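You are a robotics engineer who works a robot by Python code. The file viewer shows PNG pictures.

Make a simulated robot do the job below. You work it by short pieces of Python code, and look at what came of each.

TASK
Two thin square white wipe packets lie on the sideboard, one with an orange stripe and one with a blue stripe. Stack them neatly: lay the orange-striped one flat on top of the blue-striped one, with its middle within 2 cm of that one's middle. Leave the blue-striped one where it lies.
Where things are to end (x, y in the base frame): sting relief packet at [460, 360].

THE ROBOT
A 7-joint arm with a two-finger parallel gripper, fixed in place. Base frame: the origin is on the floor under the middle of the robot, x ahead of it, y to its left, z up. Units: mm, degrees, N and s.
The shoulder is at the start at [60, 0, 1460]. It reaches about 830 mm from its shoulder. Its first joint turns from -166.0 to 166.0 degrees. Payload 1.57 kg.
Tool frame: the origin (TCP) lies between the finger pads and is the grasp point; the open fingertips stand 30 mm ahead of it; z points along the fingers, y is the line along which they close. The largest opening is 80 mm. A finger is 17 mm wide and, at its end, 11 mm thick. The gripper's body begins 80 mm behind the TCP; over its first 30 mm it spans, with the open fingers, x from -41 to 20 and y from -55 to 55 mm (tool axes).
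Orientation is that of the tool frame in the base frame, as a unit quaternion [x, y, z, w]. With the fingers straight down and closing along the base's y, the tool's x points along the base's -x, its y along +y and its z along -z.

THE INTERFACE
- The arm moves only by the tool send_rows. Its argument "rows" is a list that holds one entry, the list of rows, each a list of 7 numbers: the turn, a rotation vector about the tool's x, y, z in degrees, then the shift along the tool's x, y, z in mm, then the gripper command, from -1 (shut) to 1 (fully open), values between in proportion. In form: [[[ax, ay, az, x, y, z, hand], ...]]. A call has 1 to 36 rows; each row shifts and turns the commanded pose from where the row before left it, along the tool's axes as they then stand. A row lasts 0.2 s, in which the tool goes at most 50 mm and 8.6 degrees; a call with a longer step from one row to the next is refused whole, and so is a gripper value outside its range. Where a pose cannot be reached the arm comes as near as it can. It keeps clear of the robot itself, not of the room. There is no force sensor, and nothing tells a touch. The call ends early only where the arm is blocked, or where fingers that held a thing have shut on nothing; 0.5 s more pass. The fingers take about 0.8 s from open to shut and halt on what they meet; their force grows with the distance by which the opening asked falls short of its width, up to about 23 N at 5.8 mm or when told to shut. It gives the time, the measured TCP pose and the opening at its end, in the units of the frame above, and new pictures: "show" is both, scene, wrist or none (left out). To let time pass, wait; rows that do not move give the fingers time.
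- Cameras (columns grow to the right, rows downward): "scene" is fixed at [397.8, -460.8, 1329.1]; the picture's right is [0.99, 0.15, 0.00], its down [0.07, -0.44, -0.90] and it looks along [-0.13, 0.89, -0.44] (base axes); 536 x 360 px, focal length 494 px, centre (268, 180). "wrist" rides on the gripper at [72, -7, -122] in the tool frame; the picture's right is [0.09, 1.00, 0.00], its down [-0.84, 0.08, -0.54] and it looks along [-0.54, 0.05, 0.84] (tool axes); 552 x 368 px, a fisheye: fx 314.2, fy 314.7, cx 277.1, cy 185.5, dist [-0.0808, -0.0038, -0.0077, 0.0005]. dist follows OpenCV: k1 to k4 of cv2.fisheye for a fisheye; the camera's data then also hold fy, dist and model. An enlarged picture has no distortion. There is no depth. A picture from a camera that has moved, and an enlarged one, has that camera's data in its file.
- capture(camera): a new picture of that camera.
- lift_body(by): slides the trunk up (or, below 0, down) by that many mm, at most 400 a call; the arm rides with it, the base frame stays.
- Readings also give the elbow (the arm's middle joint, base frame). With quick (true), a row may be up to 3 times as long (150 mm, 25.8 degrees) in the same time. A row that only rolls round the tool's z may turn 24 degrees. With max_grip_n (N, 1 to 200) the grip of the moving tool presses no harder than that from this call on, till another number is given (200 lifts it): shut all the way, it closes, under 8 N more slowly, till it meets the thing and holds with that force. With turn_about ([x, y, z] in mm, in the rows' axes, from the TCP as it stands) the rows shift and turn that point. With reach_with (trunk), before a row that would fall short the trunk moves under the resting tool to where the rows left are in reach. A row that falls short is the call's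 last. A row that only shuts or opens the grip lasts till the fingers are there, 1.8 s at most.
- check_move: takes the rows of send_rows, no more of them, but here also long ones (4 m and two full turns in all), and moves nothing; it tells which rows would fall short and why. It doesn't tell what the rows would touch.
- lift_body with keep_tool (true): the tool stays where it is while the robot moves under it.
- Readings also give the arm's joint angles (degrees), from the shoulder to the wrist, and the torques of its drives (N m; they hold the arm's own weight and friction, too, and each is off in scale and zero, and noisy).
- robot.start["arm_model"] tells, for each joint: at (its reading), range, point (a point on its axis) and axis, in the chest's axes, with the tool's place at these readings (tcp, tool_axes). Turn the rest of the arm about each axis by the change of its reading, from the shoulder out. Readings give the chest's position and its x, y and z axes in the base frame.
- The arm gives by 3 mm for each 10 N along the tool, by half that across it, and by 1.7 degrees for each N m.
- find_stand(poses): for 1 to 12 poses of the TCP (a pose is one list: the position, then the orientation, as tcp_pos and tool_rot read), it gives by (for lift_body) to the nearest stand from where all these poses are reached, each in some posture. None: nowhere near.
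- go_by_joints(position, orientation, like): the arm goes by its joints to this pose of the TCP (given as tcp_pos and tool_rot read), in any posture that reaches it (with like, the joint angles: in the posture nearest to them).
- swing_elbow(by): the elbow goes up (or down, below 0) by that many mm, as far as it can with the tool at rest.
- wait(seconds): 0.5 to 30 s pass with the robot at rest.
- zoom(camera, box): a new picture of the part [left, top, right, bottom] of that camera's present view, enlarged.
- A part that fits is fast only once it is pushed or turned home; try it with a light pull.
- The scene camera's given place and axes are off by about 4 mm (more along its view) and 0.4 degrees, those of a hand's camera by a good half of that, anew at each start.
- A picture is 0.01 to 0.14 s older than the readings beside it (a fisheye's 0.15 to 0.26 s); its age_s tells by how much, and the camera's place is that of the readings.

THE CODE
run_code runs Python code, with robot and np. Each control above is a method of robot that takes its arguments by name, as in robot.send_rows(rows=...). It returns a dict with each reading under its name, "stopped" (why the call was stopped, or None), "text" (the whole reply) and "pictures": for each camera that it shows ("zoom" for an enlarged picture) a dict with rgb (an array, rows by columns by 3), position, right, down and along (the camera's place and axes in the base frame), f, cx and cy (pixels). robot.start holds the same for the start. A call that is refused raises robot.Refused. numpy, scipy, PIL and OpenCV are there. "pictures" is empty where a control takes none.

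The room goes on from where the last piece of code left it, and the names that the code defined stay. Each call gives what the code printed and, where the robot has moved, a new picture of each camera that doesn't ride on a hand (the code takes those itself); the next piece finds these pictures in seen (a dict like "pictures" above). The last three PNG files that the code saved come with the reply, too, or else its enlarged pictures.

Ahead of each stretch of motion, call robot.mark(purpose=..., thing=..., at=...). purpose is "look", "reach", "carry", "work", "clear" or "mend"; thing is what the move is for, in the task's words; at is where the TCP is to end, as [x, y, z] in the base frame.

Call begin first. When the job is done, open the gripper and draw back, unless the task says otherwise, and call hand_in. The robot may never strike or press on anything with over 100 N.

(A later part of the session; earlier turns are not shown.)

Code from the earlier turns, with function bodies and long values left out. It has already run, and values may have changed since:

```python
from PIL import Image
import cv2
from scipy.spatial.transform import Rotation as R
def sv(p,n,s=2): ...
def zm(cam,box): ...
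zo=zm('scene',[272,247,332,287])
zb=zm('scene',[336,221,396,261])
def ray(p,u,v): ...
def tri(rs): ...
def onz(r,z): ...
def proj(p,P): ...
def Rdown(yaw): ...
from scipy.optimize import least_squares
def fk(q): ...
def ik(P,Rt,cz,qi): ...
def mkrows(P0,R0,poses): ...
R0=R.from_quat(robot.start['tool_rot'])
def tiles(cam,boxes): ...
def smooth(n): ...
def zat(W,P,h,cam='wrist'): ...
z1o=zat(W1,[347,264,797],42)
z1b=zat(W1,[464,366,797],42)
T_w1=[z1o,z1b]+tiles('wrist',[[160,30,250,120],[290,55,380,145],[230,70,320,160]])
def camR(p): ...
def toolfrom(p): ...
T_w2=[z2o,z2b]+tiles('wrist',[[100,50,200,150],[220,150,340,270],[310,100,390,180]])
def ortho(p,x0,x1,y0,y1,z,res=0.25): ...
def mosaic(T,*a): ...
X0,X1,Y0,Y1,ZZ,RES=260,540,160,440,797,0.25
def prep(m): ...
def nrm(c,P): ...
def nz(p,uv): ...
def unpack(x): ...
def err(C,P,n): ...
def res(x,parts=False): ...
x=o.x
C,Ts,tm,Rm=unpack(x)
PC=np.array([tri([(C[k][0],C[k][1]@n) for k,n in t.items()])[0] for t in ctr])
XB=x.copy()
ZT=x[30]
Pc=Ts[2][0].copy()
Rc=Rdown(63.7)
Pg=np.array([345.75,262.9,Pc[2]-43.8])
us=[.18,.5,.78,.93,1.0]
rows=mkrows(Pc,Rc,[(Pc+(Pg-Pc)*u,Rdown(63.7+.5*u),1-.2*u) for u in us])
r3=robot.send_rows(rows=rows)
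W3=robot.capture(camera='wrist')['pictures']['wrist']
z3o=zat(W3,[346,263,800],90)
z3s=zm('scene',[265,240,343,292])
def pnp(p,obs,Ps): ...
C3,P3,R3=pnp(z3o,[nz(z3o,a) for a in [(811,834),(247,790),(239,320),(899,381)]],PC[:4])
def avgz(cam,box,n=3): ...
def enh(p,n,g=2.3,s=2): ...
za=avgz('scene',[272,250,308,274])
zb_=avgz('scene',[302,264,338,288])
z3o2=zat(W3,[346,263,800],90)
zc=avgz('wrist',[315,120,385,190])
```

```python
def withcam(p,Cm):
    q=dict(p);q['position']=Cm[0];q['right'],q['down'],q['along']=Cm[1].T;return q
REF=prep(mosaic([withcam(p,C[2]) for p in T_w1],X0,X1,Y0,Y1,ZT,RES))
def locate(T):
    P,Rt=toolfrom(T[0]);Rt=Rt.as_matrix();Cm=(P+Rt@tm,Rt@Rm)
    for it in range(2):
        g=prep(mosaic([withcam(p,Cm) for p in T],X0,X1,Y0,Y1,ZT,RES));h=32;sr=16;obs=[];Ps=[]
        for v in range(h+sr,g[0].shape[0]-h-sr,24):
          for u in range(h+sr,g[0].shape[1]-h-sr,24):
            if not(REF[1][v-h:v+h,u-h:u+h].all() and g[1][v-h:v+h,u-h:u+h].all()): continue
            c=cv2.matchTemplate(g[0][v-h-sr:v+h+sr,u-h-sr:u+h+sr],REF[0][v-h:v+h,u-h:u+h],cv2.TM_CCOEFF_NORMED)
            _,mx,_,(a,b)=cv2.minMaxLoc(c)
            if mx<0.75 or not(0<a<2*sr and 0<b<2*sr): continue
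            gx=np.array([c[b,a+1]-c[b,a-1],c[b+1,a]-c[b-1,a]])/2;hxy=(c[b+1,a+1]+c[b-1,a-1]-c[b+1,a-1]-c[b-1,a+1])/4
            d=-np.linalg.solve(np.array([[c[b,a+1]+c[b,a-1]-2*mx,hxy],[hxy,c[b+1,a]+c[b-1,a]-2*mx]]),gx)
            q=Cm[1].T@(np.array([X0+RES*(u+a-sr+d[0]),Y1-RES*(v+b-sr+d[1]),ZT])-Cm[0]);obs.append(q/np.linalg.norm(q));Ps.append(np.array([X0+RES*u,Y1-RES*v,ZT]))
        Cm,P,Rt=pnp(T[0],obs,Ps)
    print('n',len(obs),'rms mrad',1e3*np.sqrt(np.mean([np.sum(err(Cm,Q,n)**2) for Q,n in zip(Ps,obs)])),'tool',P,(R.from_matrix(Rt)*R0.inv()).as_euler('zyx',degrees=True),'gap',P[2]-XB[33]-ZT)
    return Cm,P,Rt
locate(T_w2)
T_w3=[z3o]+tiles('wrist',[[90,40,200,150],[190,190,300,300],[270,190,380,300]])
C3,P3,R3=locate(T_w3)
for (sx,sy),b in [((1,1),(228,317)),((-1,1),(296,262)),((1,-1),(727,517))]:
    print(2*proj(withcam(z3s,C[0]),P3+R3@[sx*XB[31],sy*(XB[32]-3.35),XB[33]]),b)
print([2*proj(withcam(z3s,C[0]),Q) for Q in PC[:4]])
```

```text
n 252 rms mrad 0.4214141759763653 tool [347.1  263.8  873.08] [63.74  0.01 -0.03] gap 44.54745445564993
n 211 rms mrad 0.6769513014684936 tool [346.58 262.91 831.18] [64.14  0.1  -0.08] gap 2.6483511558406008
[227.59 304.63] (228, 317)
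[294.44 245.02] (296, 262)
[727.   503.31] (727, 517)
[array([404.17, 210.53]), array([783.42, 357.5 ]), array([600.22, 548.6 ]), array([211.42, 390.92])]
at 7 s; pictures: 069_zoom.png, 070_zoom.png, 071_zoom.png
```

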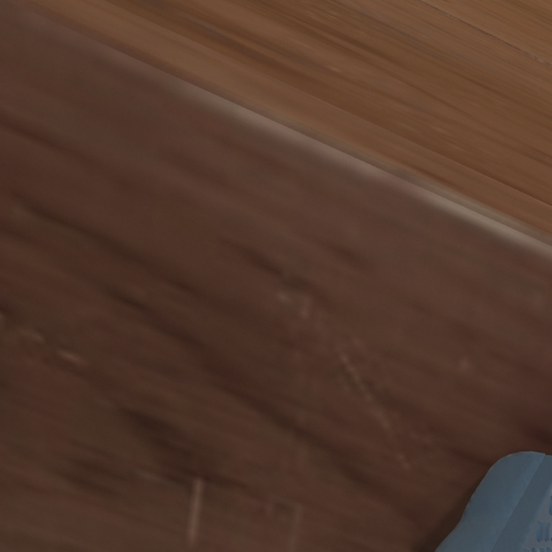

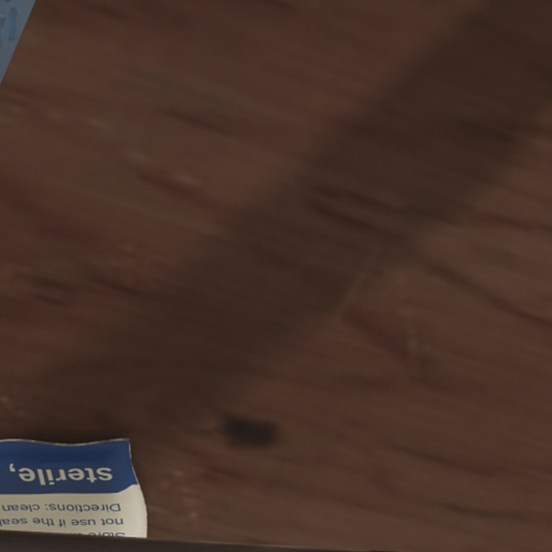

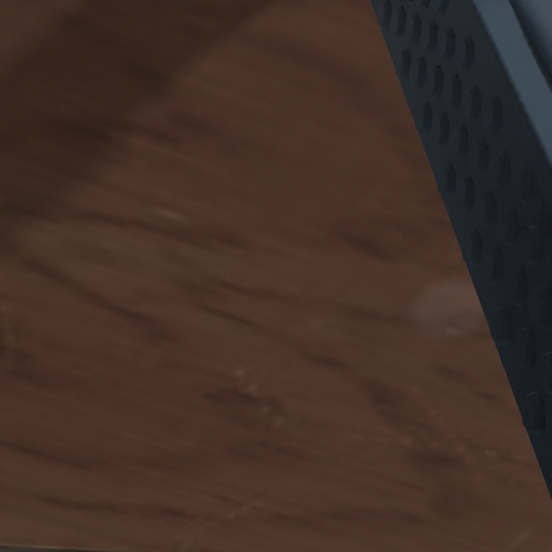

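```python
r3b=robot.wait(seconds=0.5);print(r3b['text'])
W3=robot.capture(camera='wrist')['pictures']['wrist'];print(toolfrom(W3)[0])
T_w3=[zat(W3,[346,263,800],90)]+tiles('wrist',[[90,40,200,150],[190,190,300,300],[270,190,380,300]])
C3,P3,R3=locate(T_w3)
za=avgz('scene',[272,250,308,274]);zb_=avgz('scene',[302,264,338,288]);enh(za,'a.png');enh(zb_,'b.png')
zc=avgz('wrist',[315,120,385,190]);enh(zc,'c.png')
```

```text
clock: 7.3
tcp_pos: [346.0, 263.0, 830.2]
tool_rot: [-0.53, 0.848, 0.0, 0.0]
grip_width: 73.0
joint angles: [6.8, 23.1, -63.0, 97.2, 21.4, -107.0, -3.4]
joint torques: [0.61, 5.88, 1.07, 4.94, -0.09, 0.01, -0.11]
elbow: [189.7, 14.2, 996.2]
trunk travel left (down, up): [-640.0, 350.0]
chest position: [-0.2, -0.1, 1264.2]
chest axes: [[1.0, 0.0, 0.0002], [0.0, 1.0, 0.0001], [-0.0002, -0.0001, 1.0]]
[346.56 264.06 829.44]
n 208 rms mrad 0.5526127882037594 tool [346.67 263.07 829.03] [64.11  0.01 -0.  ] gap 0.49479435034834296
at 7 s; pictures: scene, a.png, b.png, c.png
```

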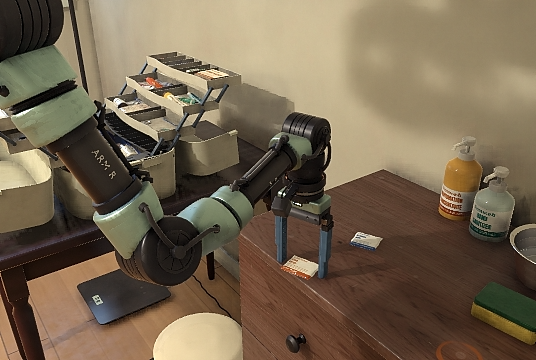

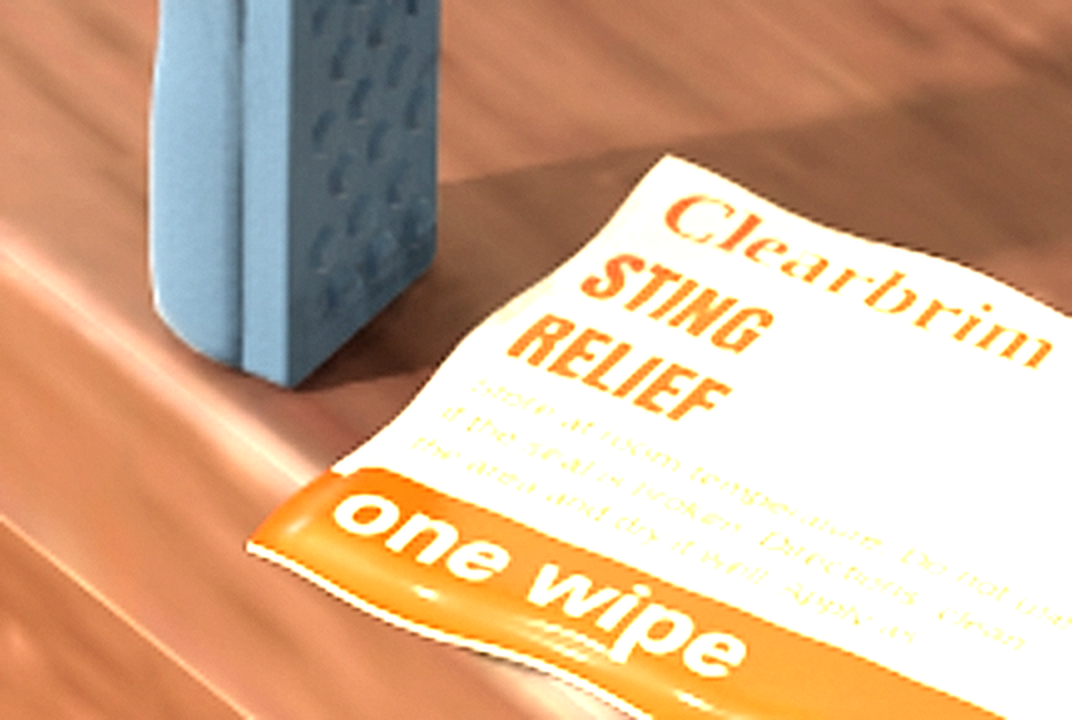

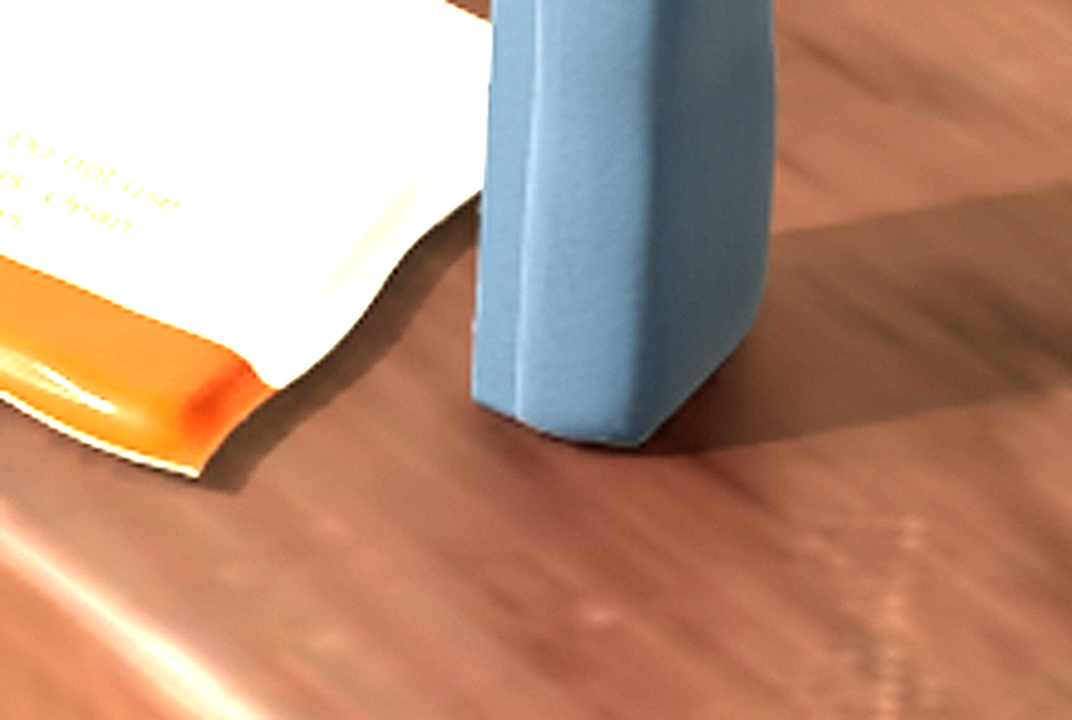

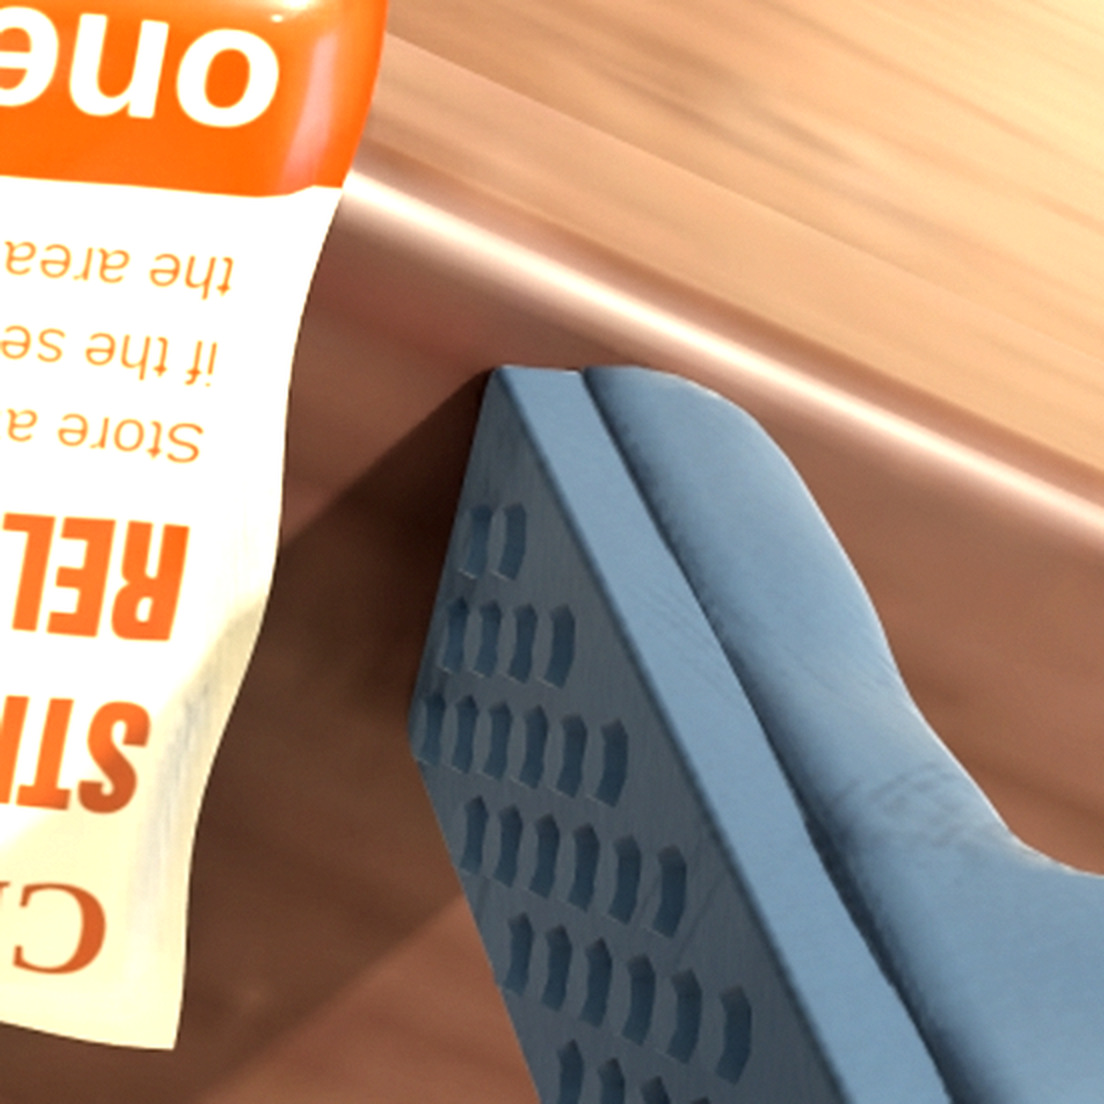

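```python
robot.mark(purpose='reach',thing='orange-striped packet',at=[346,263,829.5])
r4=robot.send_rows(rows=[[[0,0,0,0,0,0,-1]]],max_grip_n=5);print(r4['text'])
z4o=zat(W3,[346,263,800],90);sv(z4o,'zo.png')
z4s=zm('scene',[265,240,343,292]);sv(z4s,'zf.png')
```

```text
clock: 12.5
tcp_pos: [344.6, 263.0, 829.6]
tool_rot: [-0.529, 0.848, -0.001, 0.0]
grip_width: 3.7
joint angles: [6.8, 23.0, -62.9, 97.3, 21.2, -107.1, -3.2]
joint torques: [-0.3, 5.38, 0.65, 5.38, 0.22, 0.39, -0.05]
elbow: [193.6, 12.0, 992.4]
joints allow a turn about the tool's z of: [190.0, -200.0]
trunk travel left (down, up): [-640.0, 350.0]
chest position: [-0.2, -0.4, 1264.2]
chest axes: [[1.0, 0.0, 0.0002], [0.0, 1.0, 0.0004], [-0.0002, -0.0004, 1.0]]
at 13 s; pictures: scene, zo.png, zf.png
```

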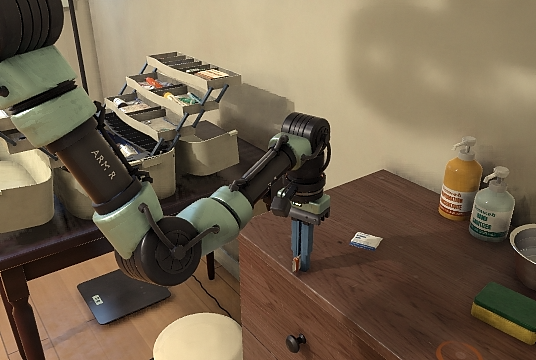

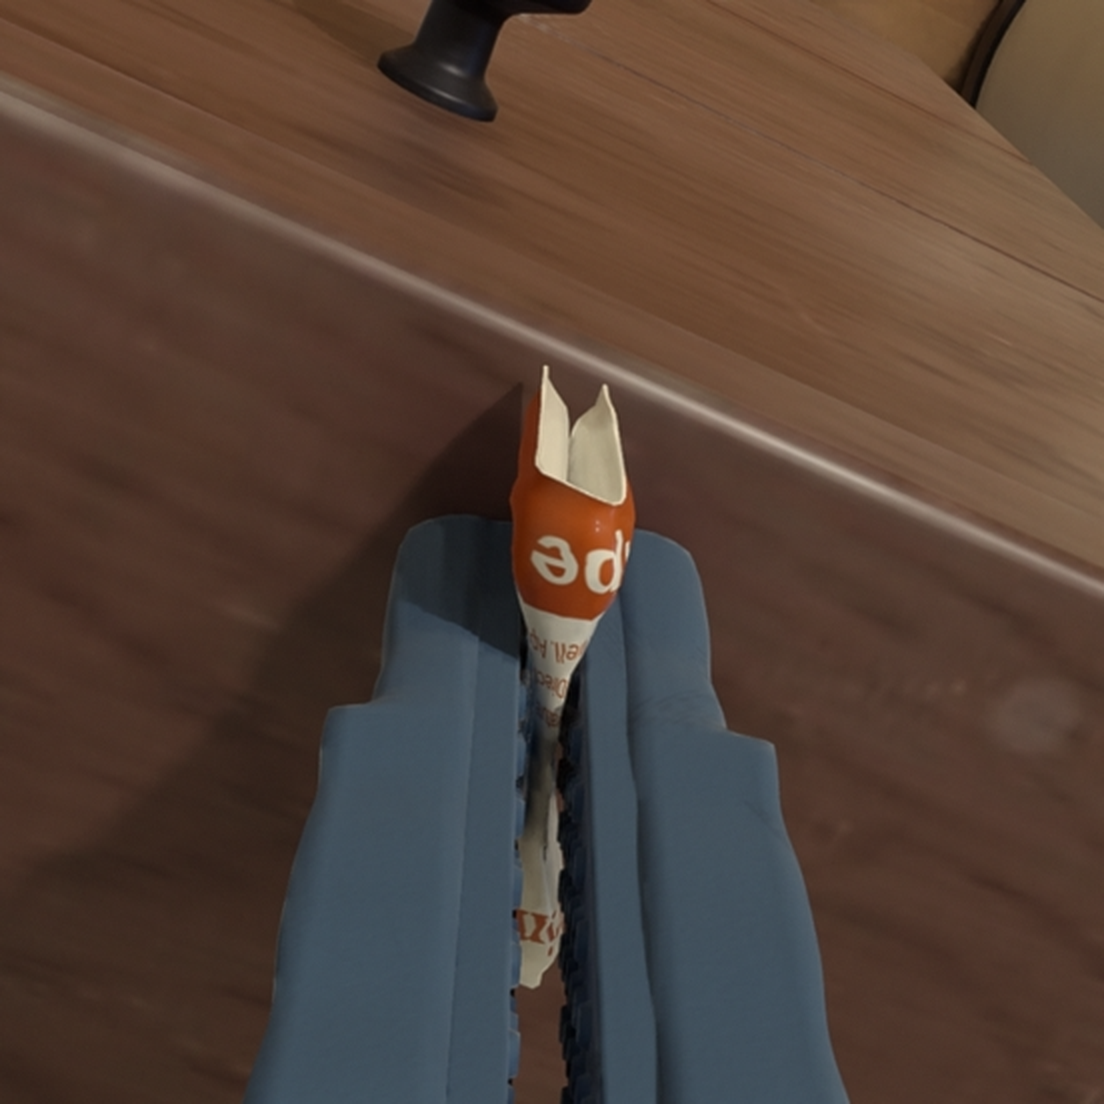

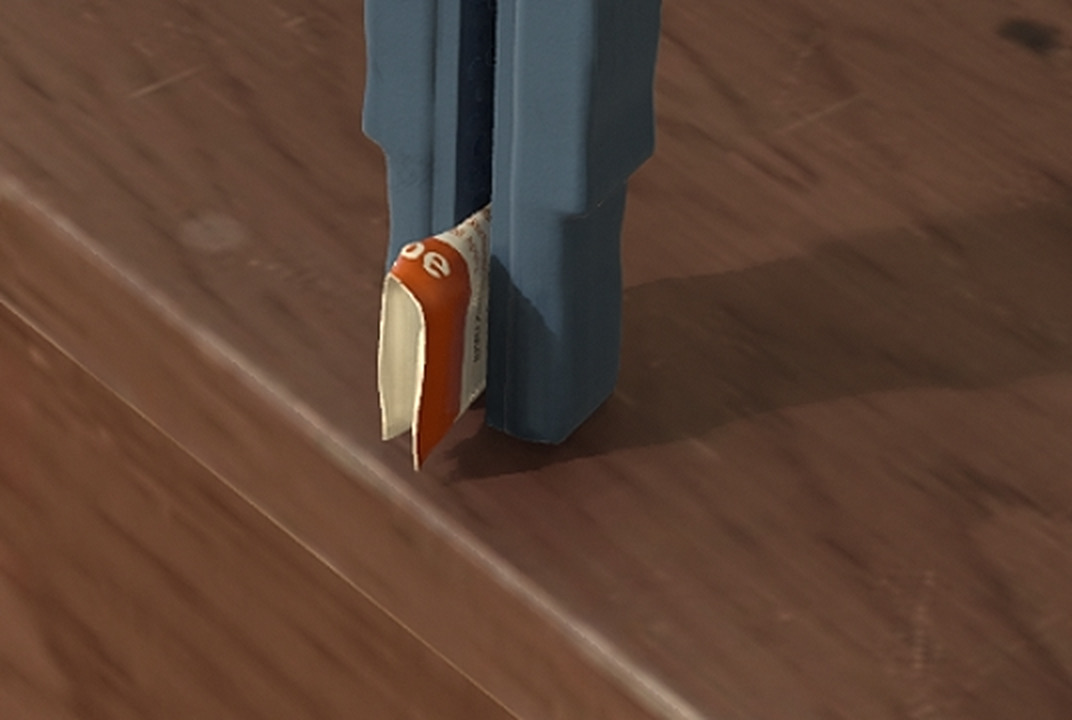

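```python
for nm,c,ps in (('blue',PC[4:].mean(0),((zb,C[0]),(z1b,C[2]))),('orange',PC[:4].mean(0),((zo,C[0]),(z1o,C[2])))):
    sc=[]
    for dz in np.arange(0,8,.1):
        a,b=[ortho(withcam(p,Cm),c[0]-15,c[0]+15,c[1]-15,c[1]+15,ZT+dz)[...,1].astype(float).ravel() for p,Cm in ps];sc.append(np.corrcoef(a,b)[0,1])
    print(nm,np.argmax(sc)*.1,max(sc))
Ps_=np.array([346.2,263.0,829.1]);Pe=np.array([461.8,363.6,829.1+5.8])
n=14;t=np.arange(1,n+1)/n
ss=lambda t:(lambda c:c*c*(3-2*c))(np.clip(t,0,1))
uh=ss((t-.1)/.72);up=ss(t/.33)*35-ss((t-.55)/.45)*(35-5.8)
poses=[(np.r_[(Ps_+(Pe-Ps_)*a)[:2],Ps_[2]+b],Rdown(64.15+5.7*a),-1) for a,b in zip(uh,up)]
rows=mkrows(Ps_,Rdown(64.15),poses);print(np.array([p[0] for p in poses]))
print(robot.check_move(rows=rows)['text'])
```

```text
blue 3.7 0.9683297913074055
orange 3.8000000000000003 0.959312625505908
[[346.2  263.   833.31]
 [347.38 264.03 843.1 ]
 [354.01 269.8  854.21]
 [365.31 279.63 862.38]
 [379.9  292.33 864.1 ]
 [396.45 306.73 864.1 ]
 [413.59 321.65 864.1 ]
 [429.98 335.91 863.91]
 [444.25 348.33 860.88]
 [455.06 357.73 855.27]
 [461.04 362.94 848.46]
 [461.8  363.6  841.86]
 [461.8  363.6  836.87]
 [461.8  363.6  834.9 ]]
every row is in reach
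at 13 s; pictures: scene
```

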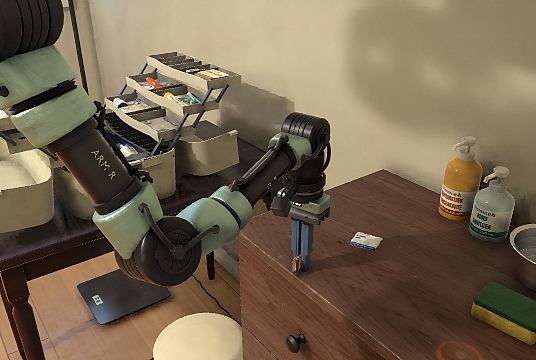

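```python
robot.mark(purpose='carry',thing='orange-striped packet',at=[float(v) for v in Pe])
rows[0].append([0,0,0,0,0,0,-1])
r5=robot.send_rows(rows=rows);print(r5['text'])
W5=robot.capture(camera='wrist')['pictures']['wrist']
T_w5=[zat(W5,[462,363,803],90)]+tiles('wrist',[[90,40,200,150],[190,10,300,110],[310,60,420,170]])
C5,P5,R5=locate(T_w5)
sv(T_w5[0],'zo.png')
z5s=zm('scene',[328,210,406,262]);sv(z5s,'zf.png')
```

```text
clock: 15.8
tcp_pos: [461.9, 363.5, 834.1]
tool_rot: [-0.572, 0.82, 0.0, 0.001]
grip_width: 3.7
joint angles: [-24.4, 53.4, -49.2, 44.2, 37.5, -86.4, -13.4]
joint torques: [0.92, 13.37, 1.35, 5.56, -0.1, -0.02, 0.0]
elbow: [282.5, 125.7, 1102.8]
joints allow a turn about the tool's z of: [200.0, -160.0]
trunk travel left (down, up): [-640.0, 350.0]
chest position: [0.0, -0.0, 1264.1]
chest axes: [[1.0, 0.0, 0.0], [0.0, 1.0, 0.0], [0.0, 0.0, 1.0]]
n 38 rms mrad 0.5356187198494723 tool [462.49 363.14 834.12] [69.81  0.08  0.09] gap 5.583998284605627
at 16 s; pictures: scene, zo.png, zf.png
```

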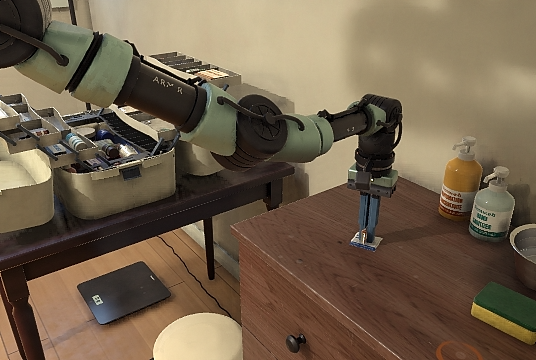

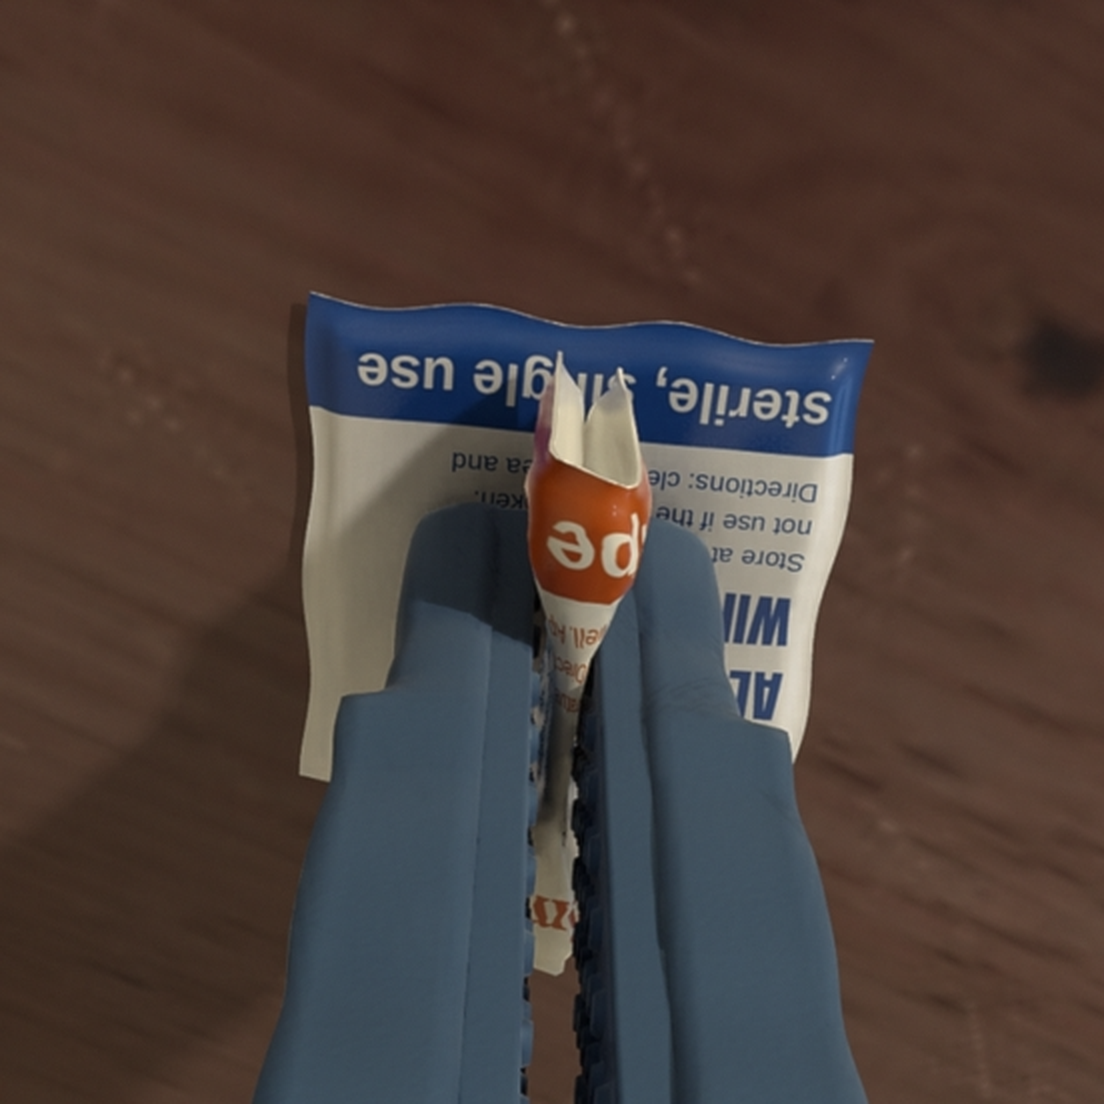

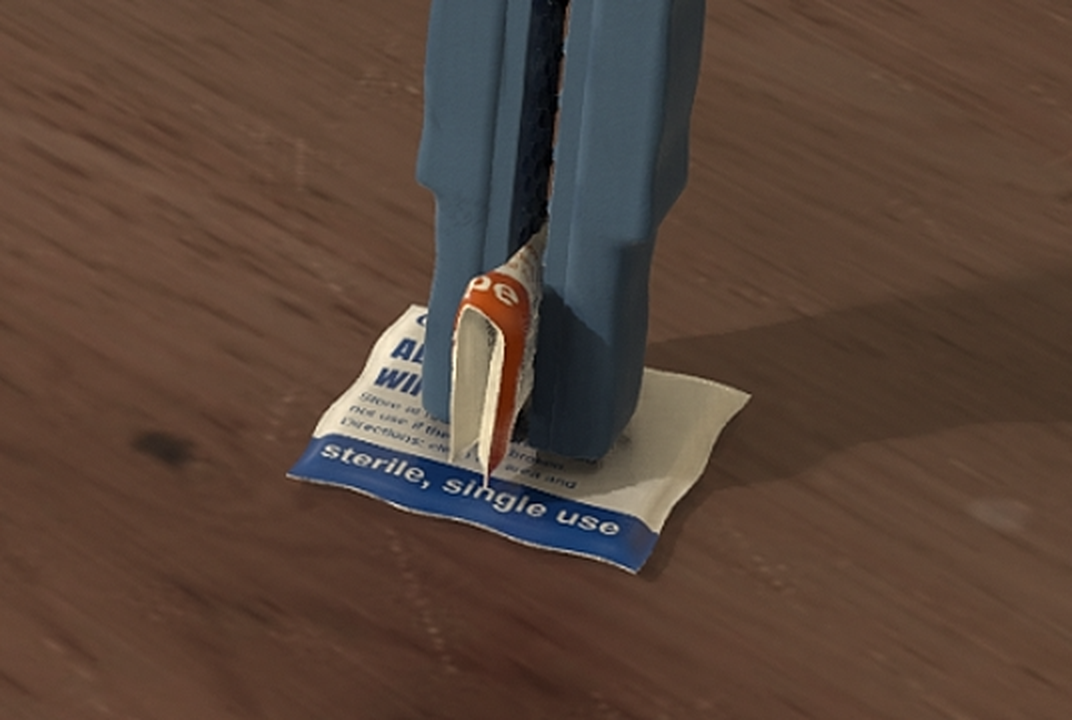

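```python
robot.mark(purpose='carry',thing='orange-striped packet',at=[462,363.3,833.5])
g=lambda w:w/40-1
r6=robot.send_rows(rows=[[[0,0,0,0,0,.6,g(8)],[0,0,0,0,0,0,g(14)],[0,0,0,0,0,0,g(21)],[0,0,0,0,0,0,g(28)]]]);print(r6['text'])
sv(zat(W5,[462,363,803],90),'zo.png');sv(zm('scene',[328,210,406,262]),'zf.png')
```

```text
clock: 26.8
tcp_pos: [461.9, 363.4, 833.6]
tool_rot: [-0.572, 0.82, 0.0, 0.001]
grip_width: 28.5
joint angles: [-24.4, 53.4, -49.2, 44.1, 37.5, -86.3, -13.4]
joint torques: [0.59, 13.7, 1.34, 5.05, -0.1, 0.05, -0.04]
elbow: [282.5, 125.7, 1102.8]
joints allow a turn about the tool's z of: [200.0, -160.0]
trunk travel left (down, up): [-640.0, 350.0]
chest position: [0.0, -0.0, 1264.2]
chest axes: [[1.0, 0.0, 0.0], [0.0, 1.0, 0.0], [0.0, 0.0, 1.0]]
at 27 s; pictures: scene, zo.png, zf.png
```

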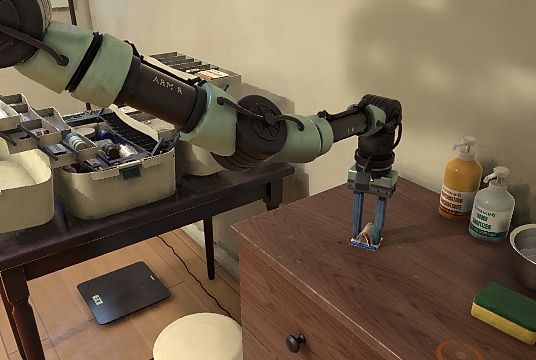

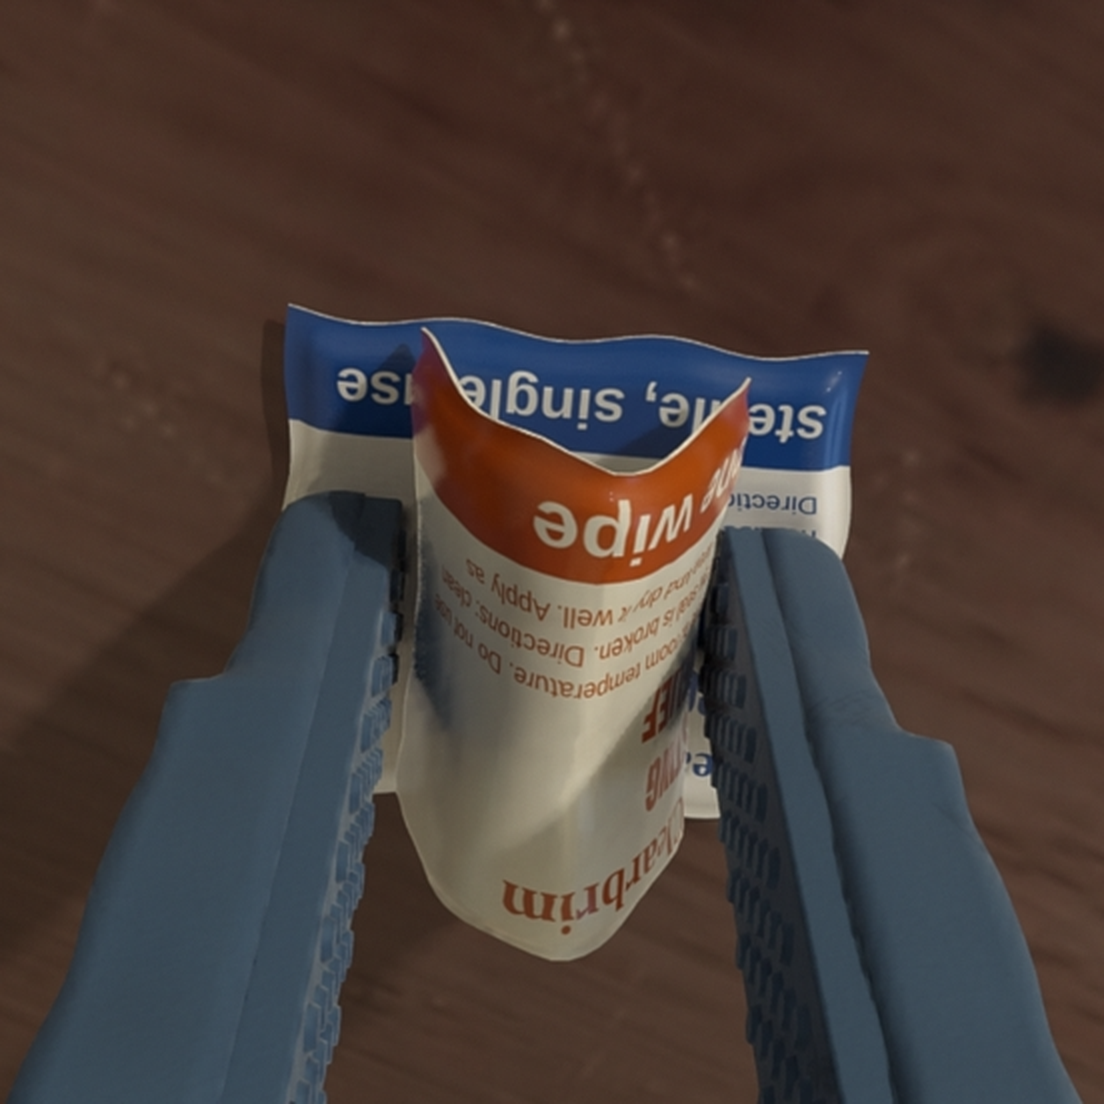

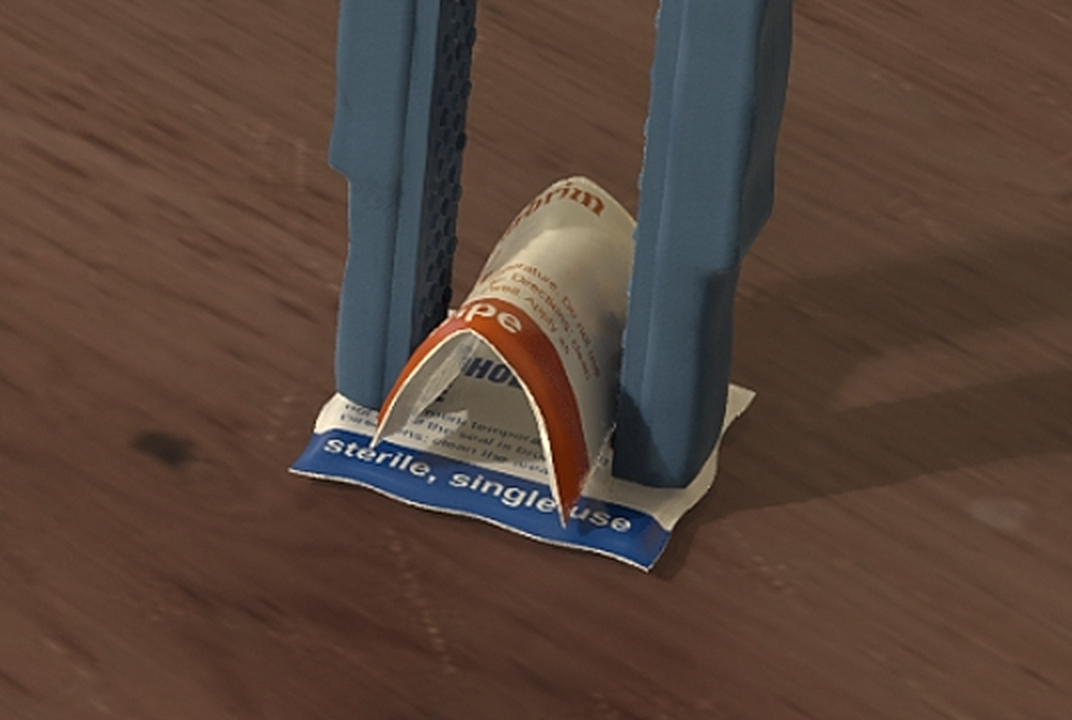

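```python
robot.mark(purpose='carry',thing='orange-striped packet',at=[462,363.5,835])
r7=robot.send_rows(rows=[[[0,0,0,0,0,-1.2,g(32)]]+[[0,0,0,0,0,0,g(w)] for w in (38,44,49,54,58,63,70)]]);print(r7['text'])
z7o=zat(W5,[462,363,803],90);z7s=zm('scene',[328,210,406,262]);sv(z7o,'zo.png');sv(z7s,'zf.png')
```

```text
clock: 29.2
tcp_pos: [461.9, 363.3, 834.6]
tool_rot: [-0.572, 0.82, 0.0, 0.001]
grip_width: 70.0
joint angles: [-24.3, 53.4, -49.2, 44.4, 37.5, -86.5, -13.4]
joint torques: [0.63, 13.56, 1.26, 5.5, -0.02, 0.06, -0.04]
elbow: [282.5, 125.7, 1102.8]
joints allow a turn about the tool's z of: [200.0, -160.0]
trunk travel left (down, up): [-640.0, 350.0]
chest position: [0.0, -0.0, 1264.2]
chest axes: [[1.0, 0.0, 0.0], [0.0, 1.0, 0.0], [0.0, 0.0, 1.0]]
at 29 s; pictures: scene, zo.png, zf.png
```

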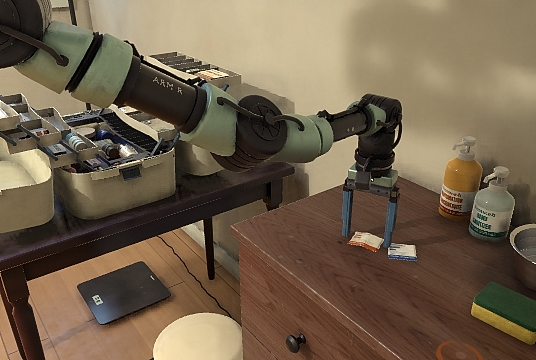

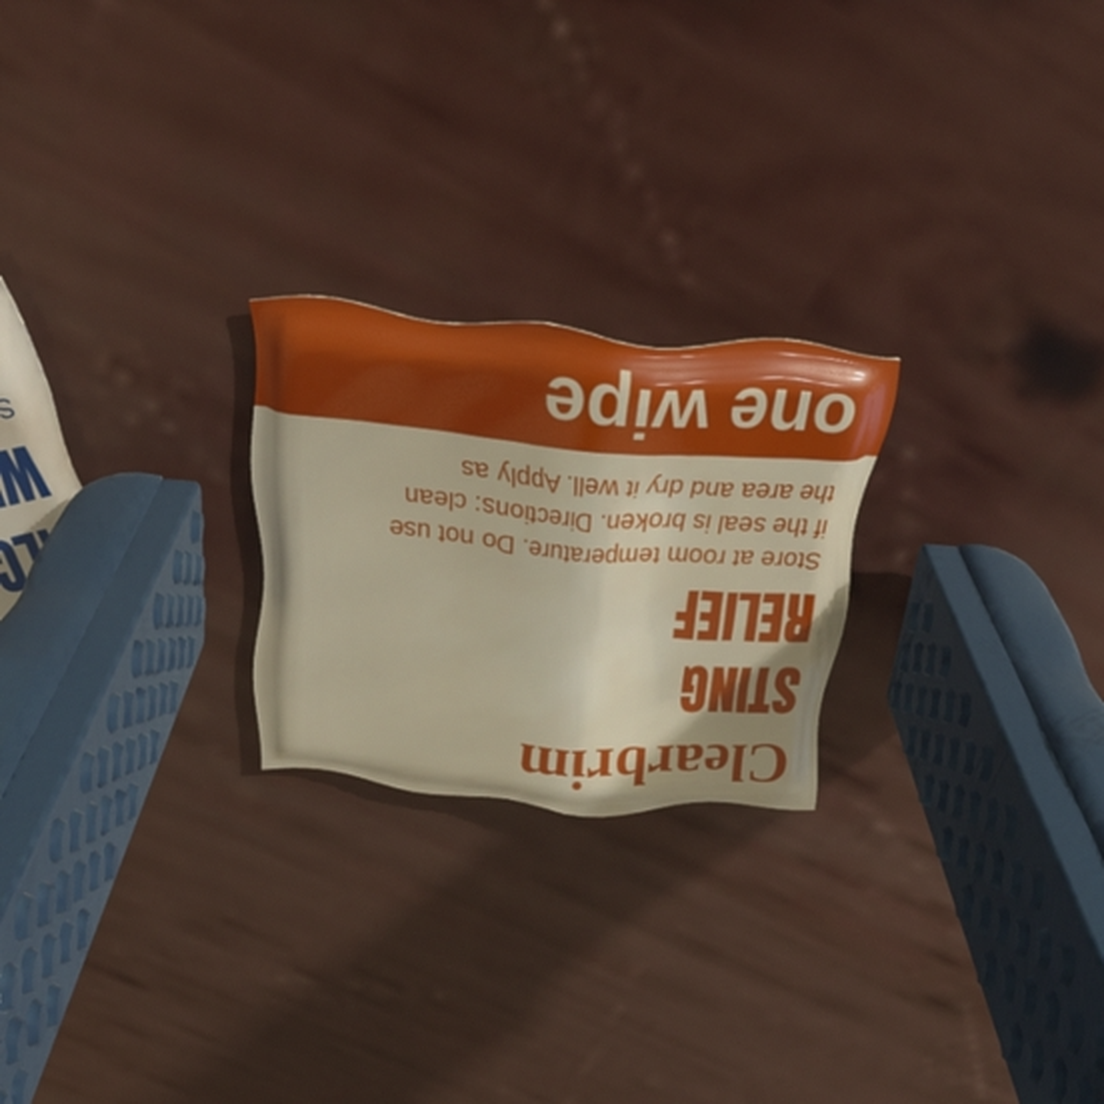

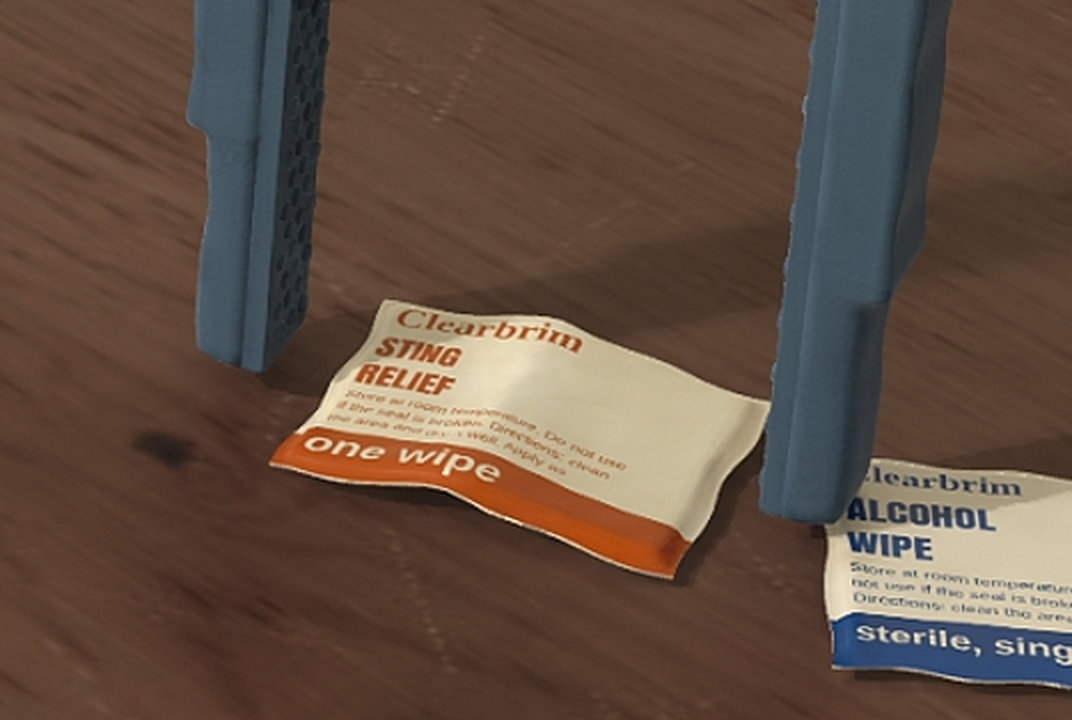

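```python
z8s=zm('scene',[340,215,430,275]);sv(z8s,'zf.png')
W8=robot.capture(camera='wrist')['pictures']['wrist'];sv(W8,'w.png')
z8b=zm('wrist',[40,70,220,220]);sv(z8b,'zb.png')
```

```text
at 29 s; pictures: zf.png, w.png, zb.png
```

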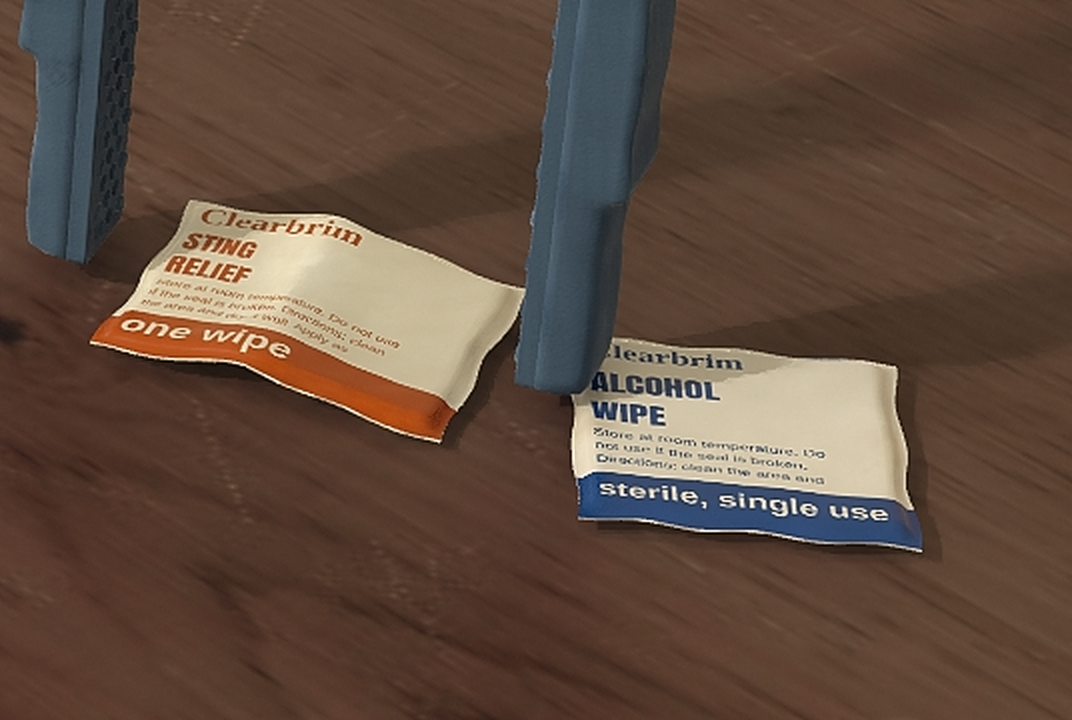

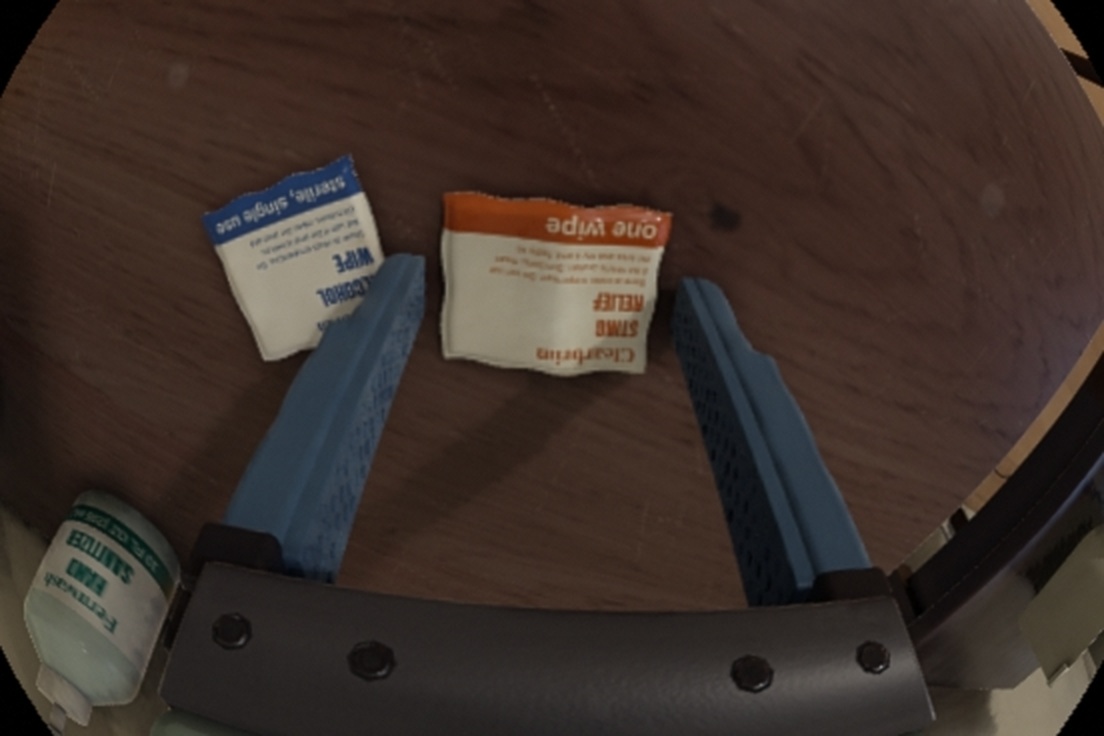

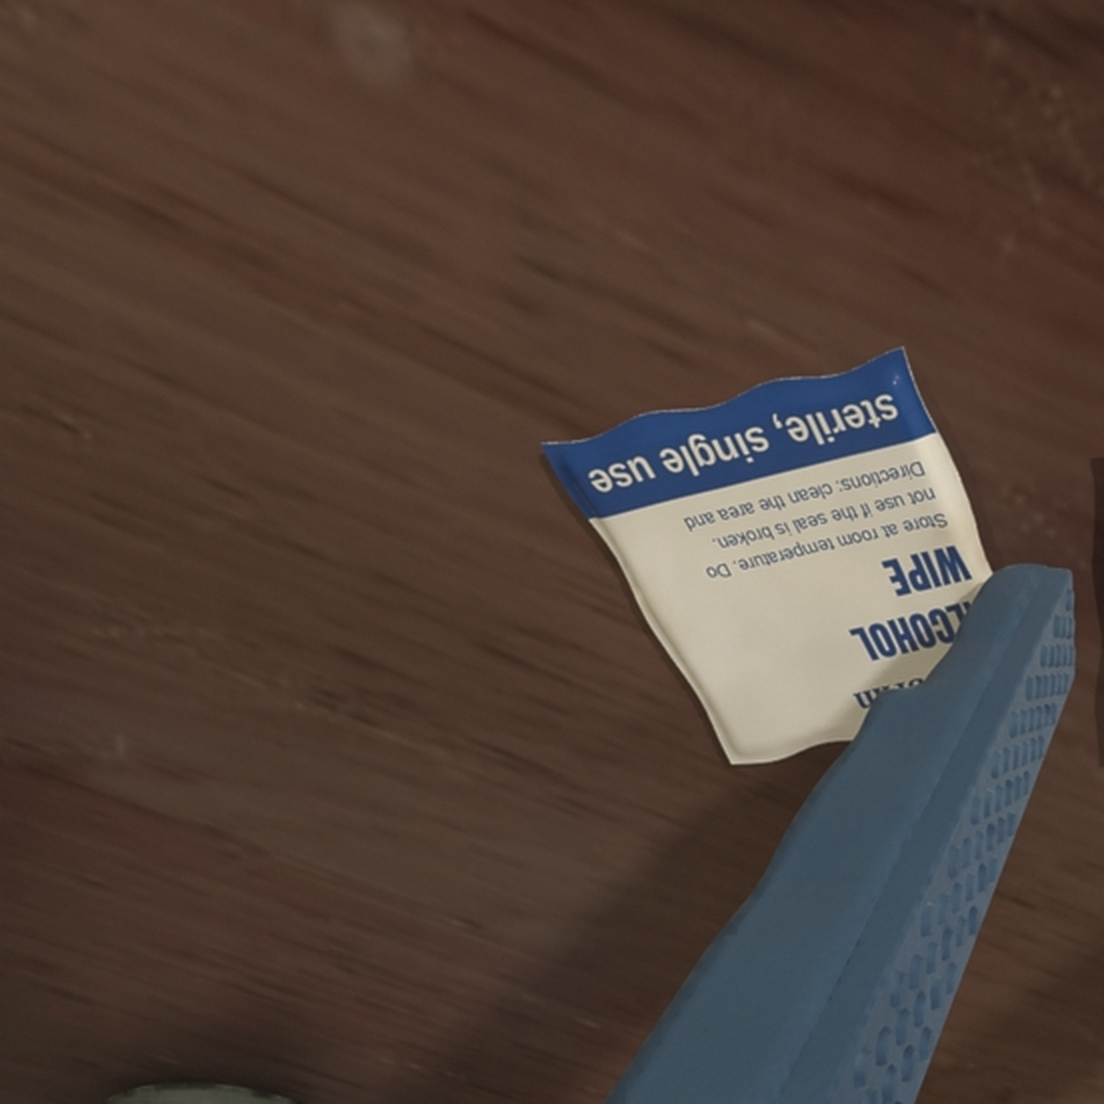

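```python
r8=robot.wait(seconds=1.0);print(r8['clock'],r8['tcp_pos'])
z9s=zm('scene',[340,215,430,275]);sv(z9s,'zf.png')
T_w8=[zat(W5,[462,363,803],90)]+tiles('wrist',[[40,70,220,220],[190,0,300,100],[310,20,420,130],[390,60,500,170]])
C8,P8,R8=locate(T_w8)
print(np.abs(z9s['rgb'].astype(float)-z8s['rgb']).mean())
def t2(pa,Ca,a,pb,Cb,b):
    P,e=tri([(Ca[0],Ca[1]@nz(pa,a)),(Cb[0],Cb[1]@nz(pb,b))]);return np.r_[P[:2],P[2]-ZT,e[0]]
for a,b in (((897,366),(731,764)),((922,550),(541,443)),((579,519),(903,347))): print('blue',t2(z8s,C[0],a,z8b,C8,b))
for a,b in (((385,300),(816,809)),((771,403),(262,769)),((673,577),(249,299)),((270,464),(901,358))): print('or',t2(z7s,C[0],a,z7o,C8,b))
def hmap(ps,c,yaw,us,vs,hw=5,zs=np.arange(1,16,.2)):
    ey=np.array([np.cos(np.radians(yaw)),np.sin(np.radians(yaw))]);ex=np.array([ey[1],-ey[0]])
    for v in vs:
        out=[]
        for u in us:
            q=np.array(c[:2])+u*ex+v*ey;sc=[]
            for dz in zs:
                a,b=[ortho(withcam(p,Cm),q[0]-hw,q[0]+hw-.01,q[1]-hw+.01,q[1]+hw,ZT+dz)[...,1].astype(float).ravel() for p,Cm in ps];sc.append(np.corrcoef(a,b)[0,1])
            out.append(f"{zs[np.nanargmax(sc)]:.1f}({np.nanmax(sc):.2f})")
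        print(v,*out)
hmap(((z9s,C[0]),(T_w8[0],C8)),(461,363),70,np.arange(-24,25,6),(-12,-4,18))
hmap(((z9s,C[0]),(T_w8[1],C8)),(528,339),90,np.arange(-18,19,6),(-16,-8,0,8))
```

```text
30.2 [461.9, 363.3, 834.6]
n 155 rms mrad 0.5603677105883937 tool [461.93 363.04 834.37] [69.85  0.01 -0.04] gap 5.834435211348932
3.5291493919292427
blue [553.75 360.97   2.91   0.01]
blue [551.89 310.45   2.9    0.01]
blue [501.04 311.74   2.45   0.01]
or [442.76 396.04   1.9    0.2 ]
or [496.84 376.09   2.23   0.22]
or [481.04 330.04   2.39   0.04]
or [426.6  350.15   2.22   0.19]
-12 4.2(0.82) 4.4(0.94) 4.6(0.90) 5.2(0.83) 5.4(0.89) 5.0(0.89) 4.4(0.93) 4.2(0.98) 4.2(0.96)
-4 4.2(0.90) 4.4(0.93) 4.4(0.90) 5.0(0.58) 5.4(0.78) 4.8(0.67) 4.4(0.77) 4.2(0.86) 3.6(0.98)
18 4.0(0.79) 4.2(0.70) 4.4(0.71) 5.0(0.67) 5.4(0.79) 5.4(0.69) 2.8(0.62) 2.8(0.78) 2.8(0.84)
-16 4.2(0.93) 4.4(0.92) 4.4(0.95) 4.4(0.94) 4.4(0.93) 4.2(0.97) 4.2(0.92)
-8 4.4(0.76) 4.4(0.74) 4.2(0.76) 4.2(0.76) 4.2(0.75) 4.4(0.70) 3.8(0.96)
0 4.2(0.95) 4.2(0.97) 4.2(0.40) 12.4(0.76) 13.0(0.69) 5.0(0.71) 4.0(0.99)
8 4.2(0.71) 4.2(0.88) 4.4(0.95) 4.4(0.97) 4.2(0.80) 4.2(0.81) 4.0(0.98)
at 30 s; pictures: scene, zf.png
```

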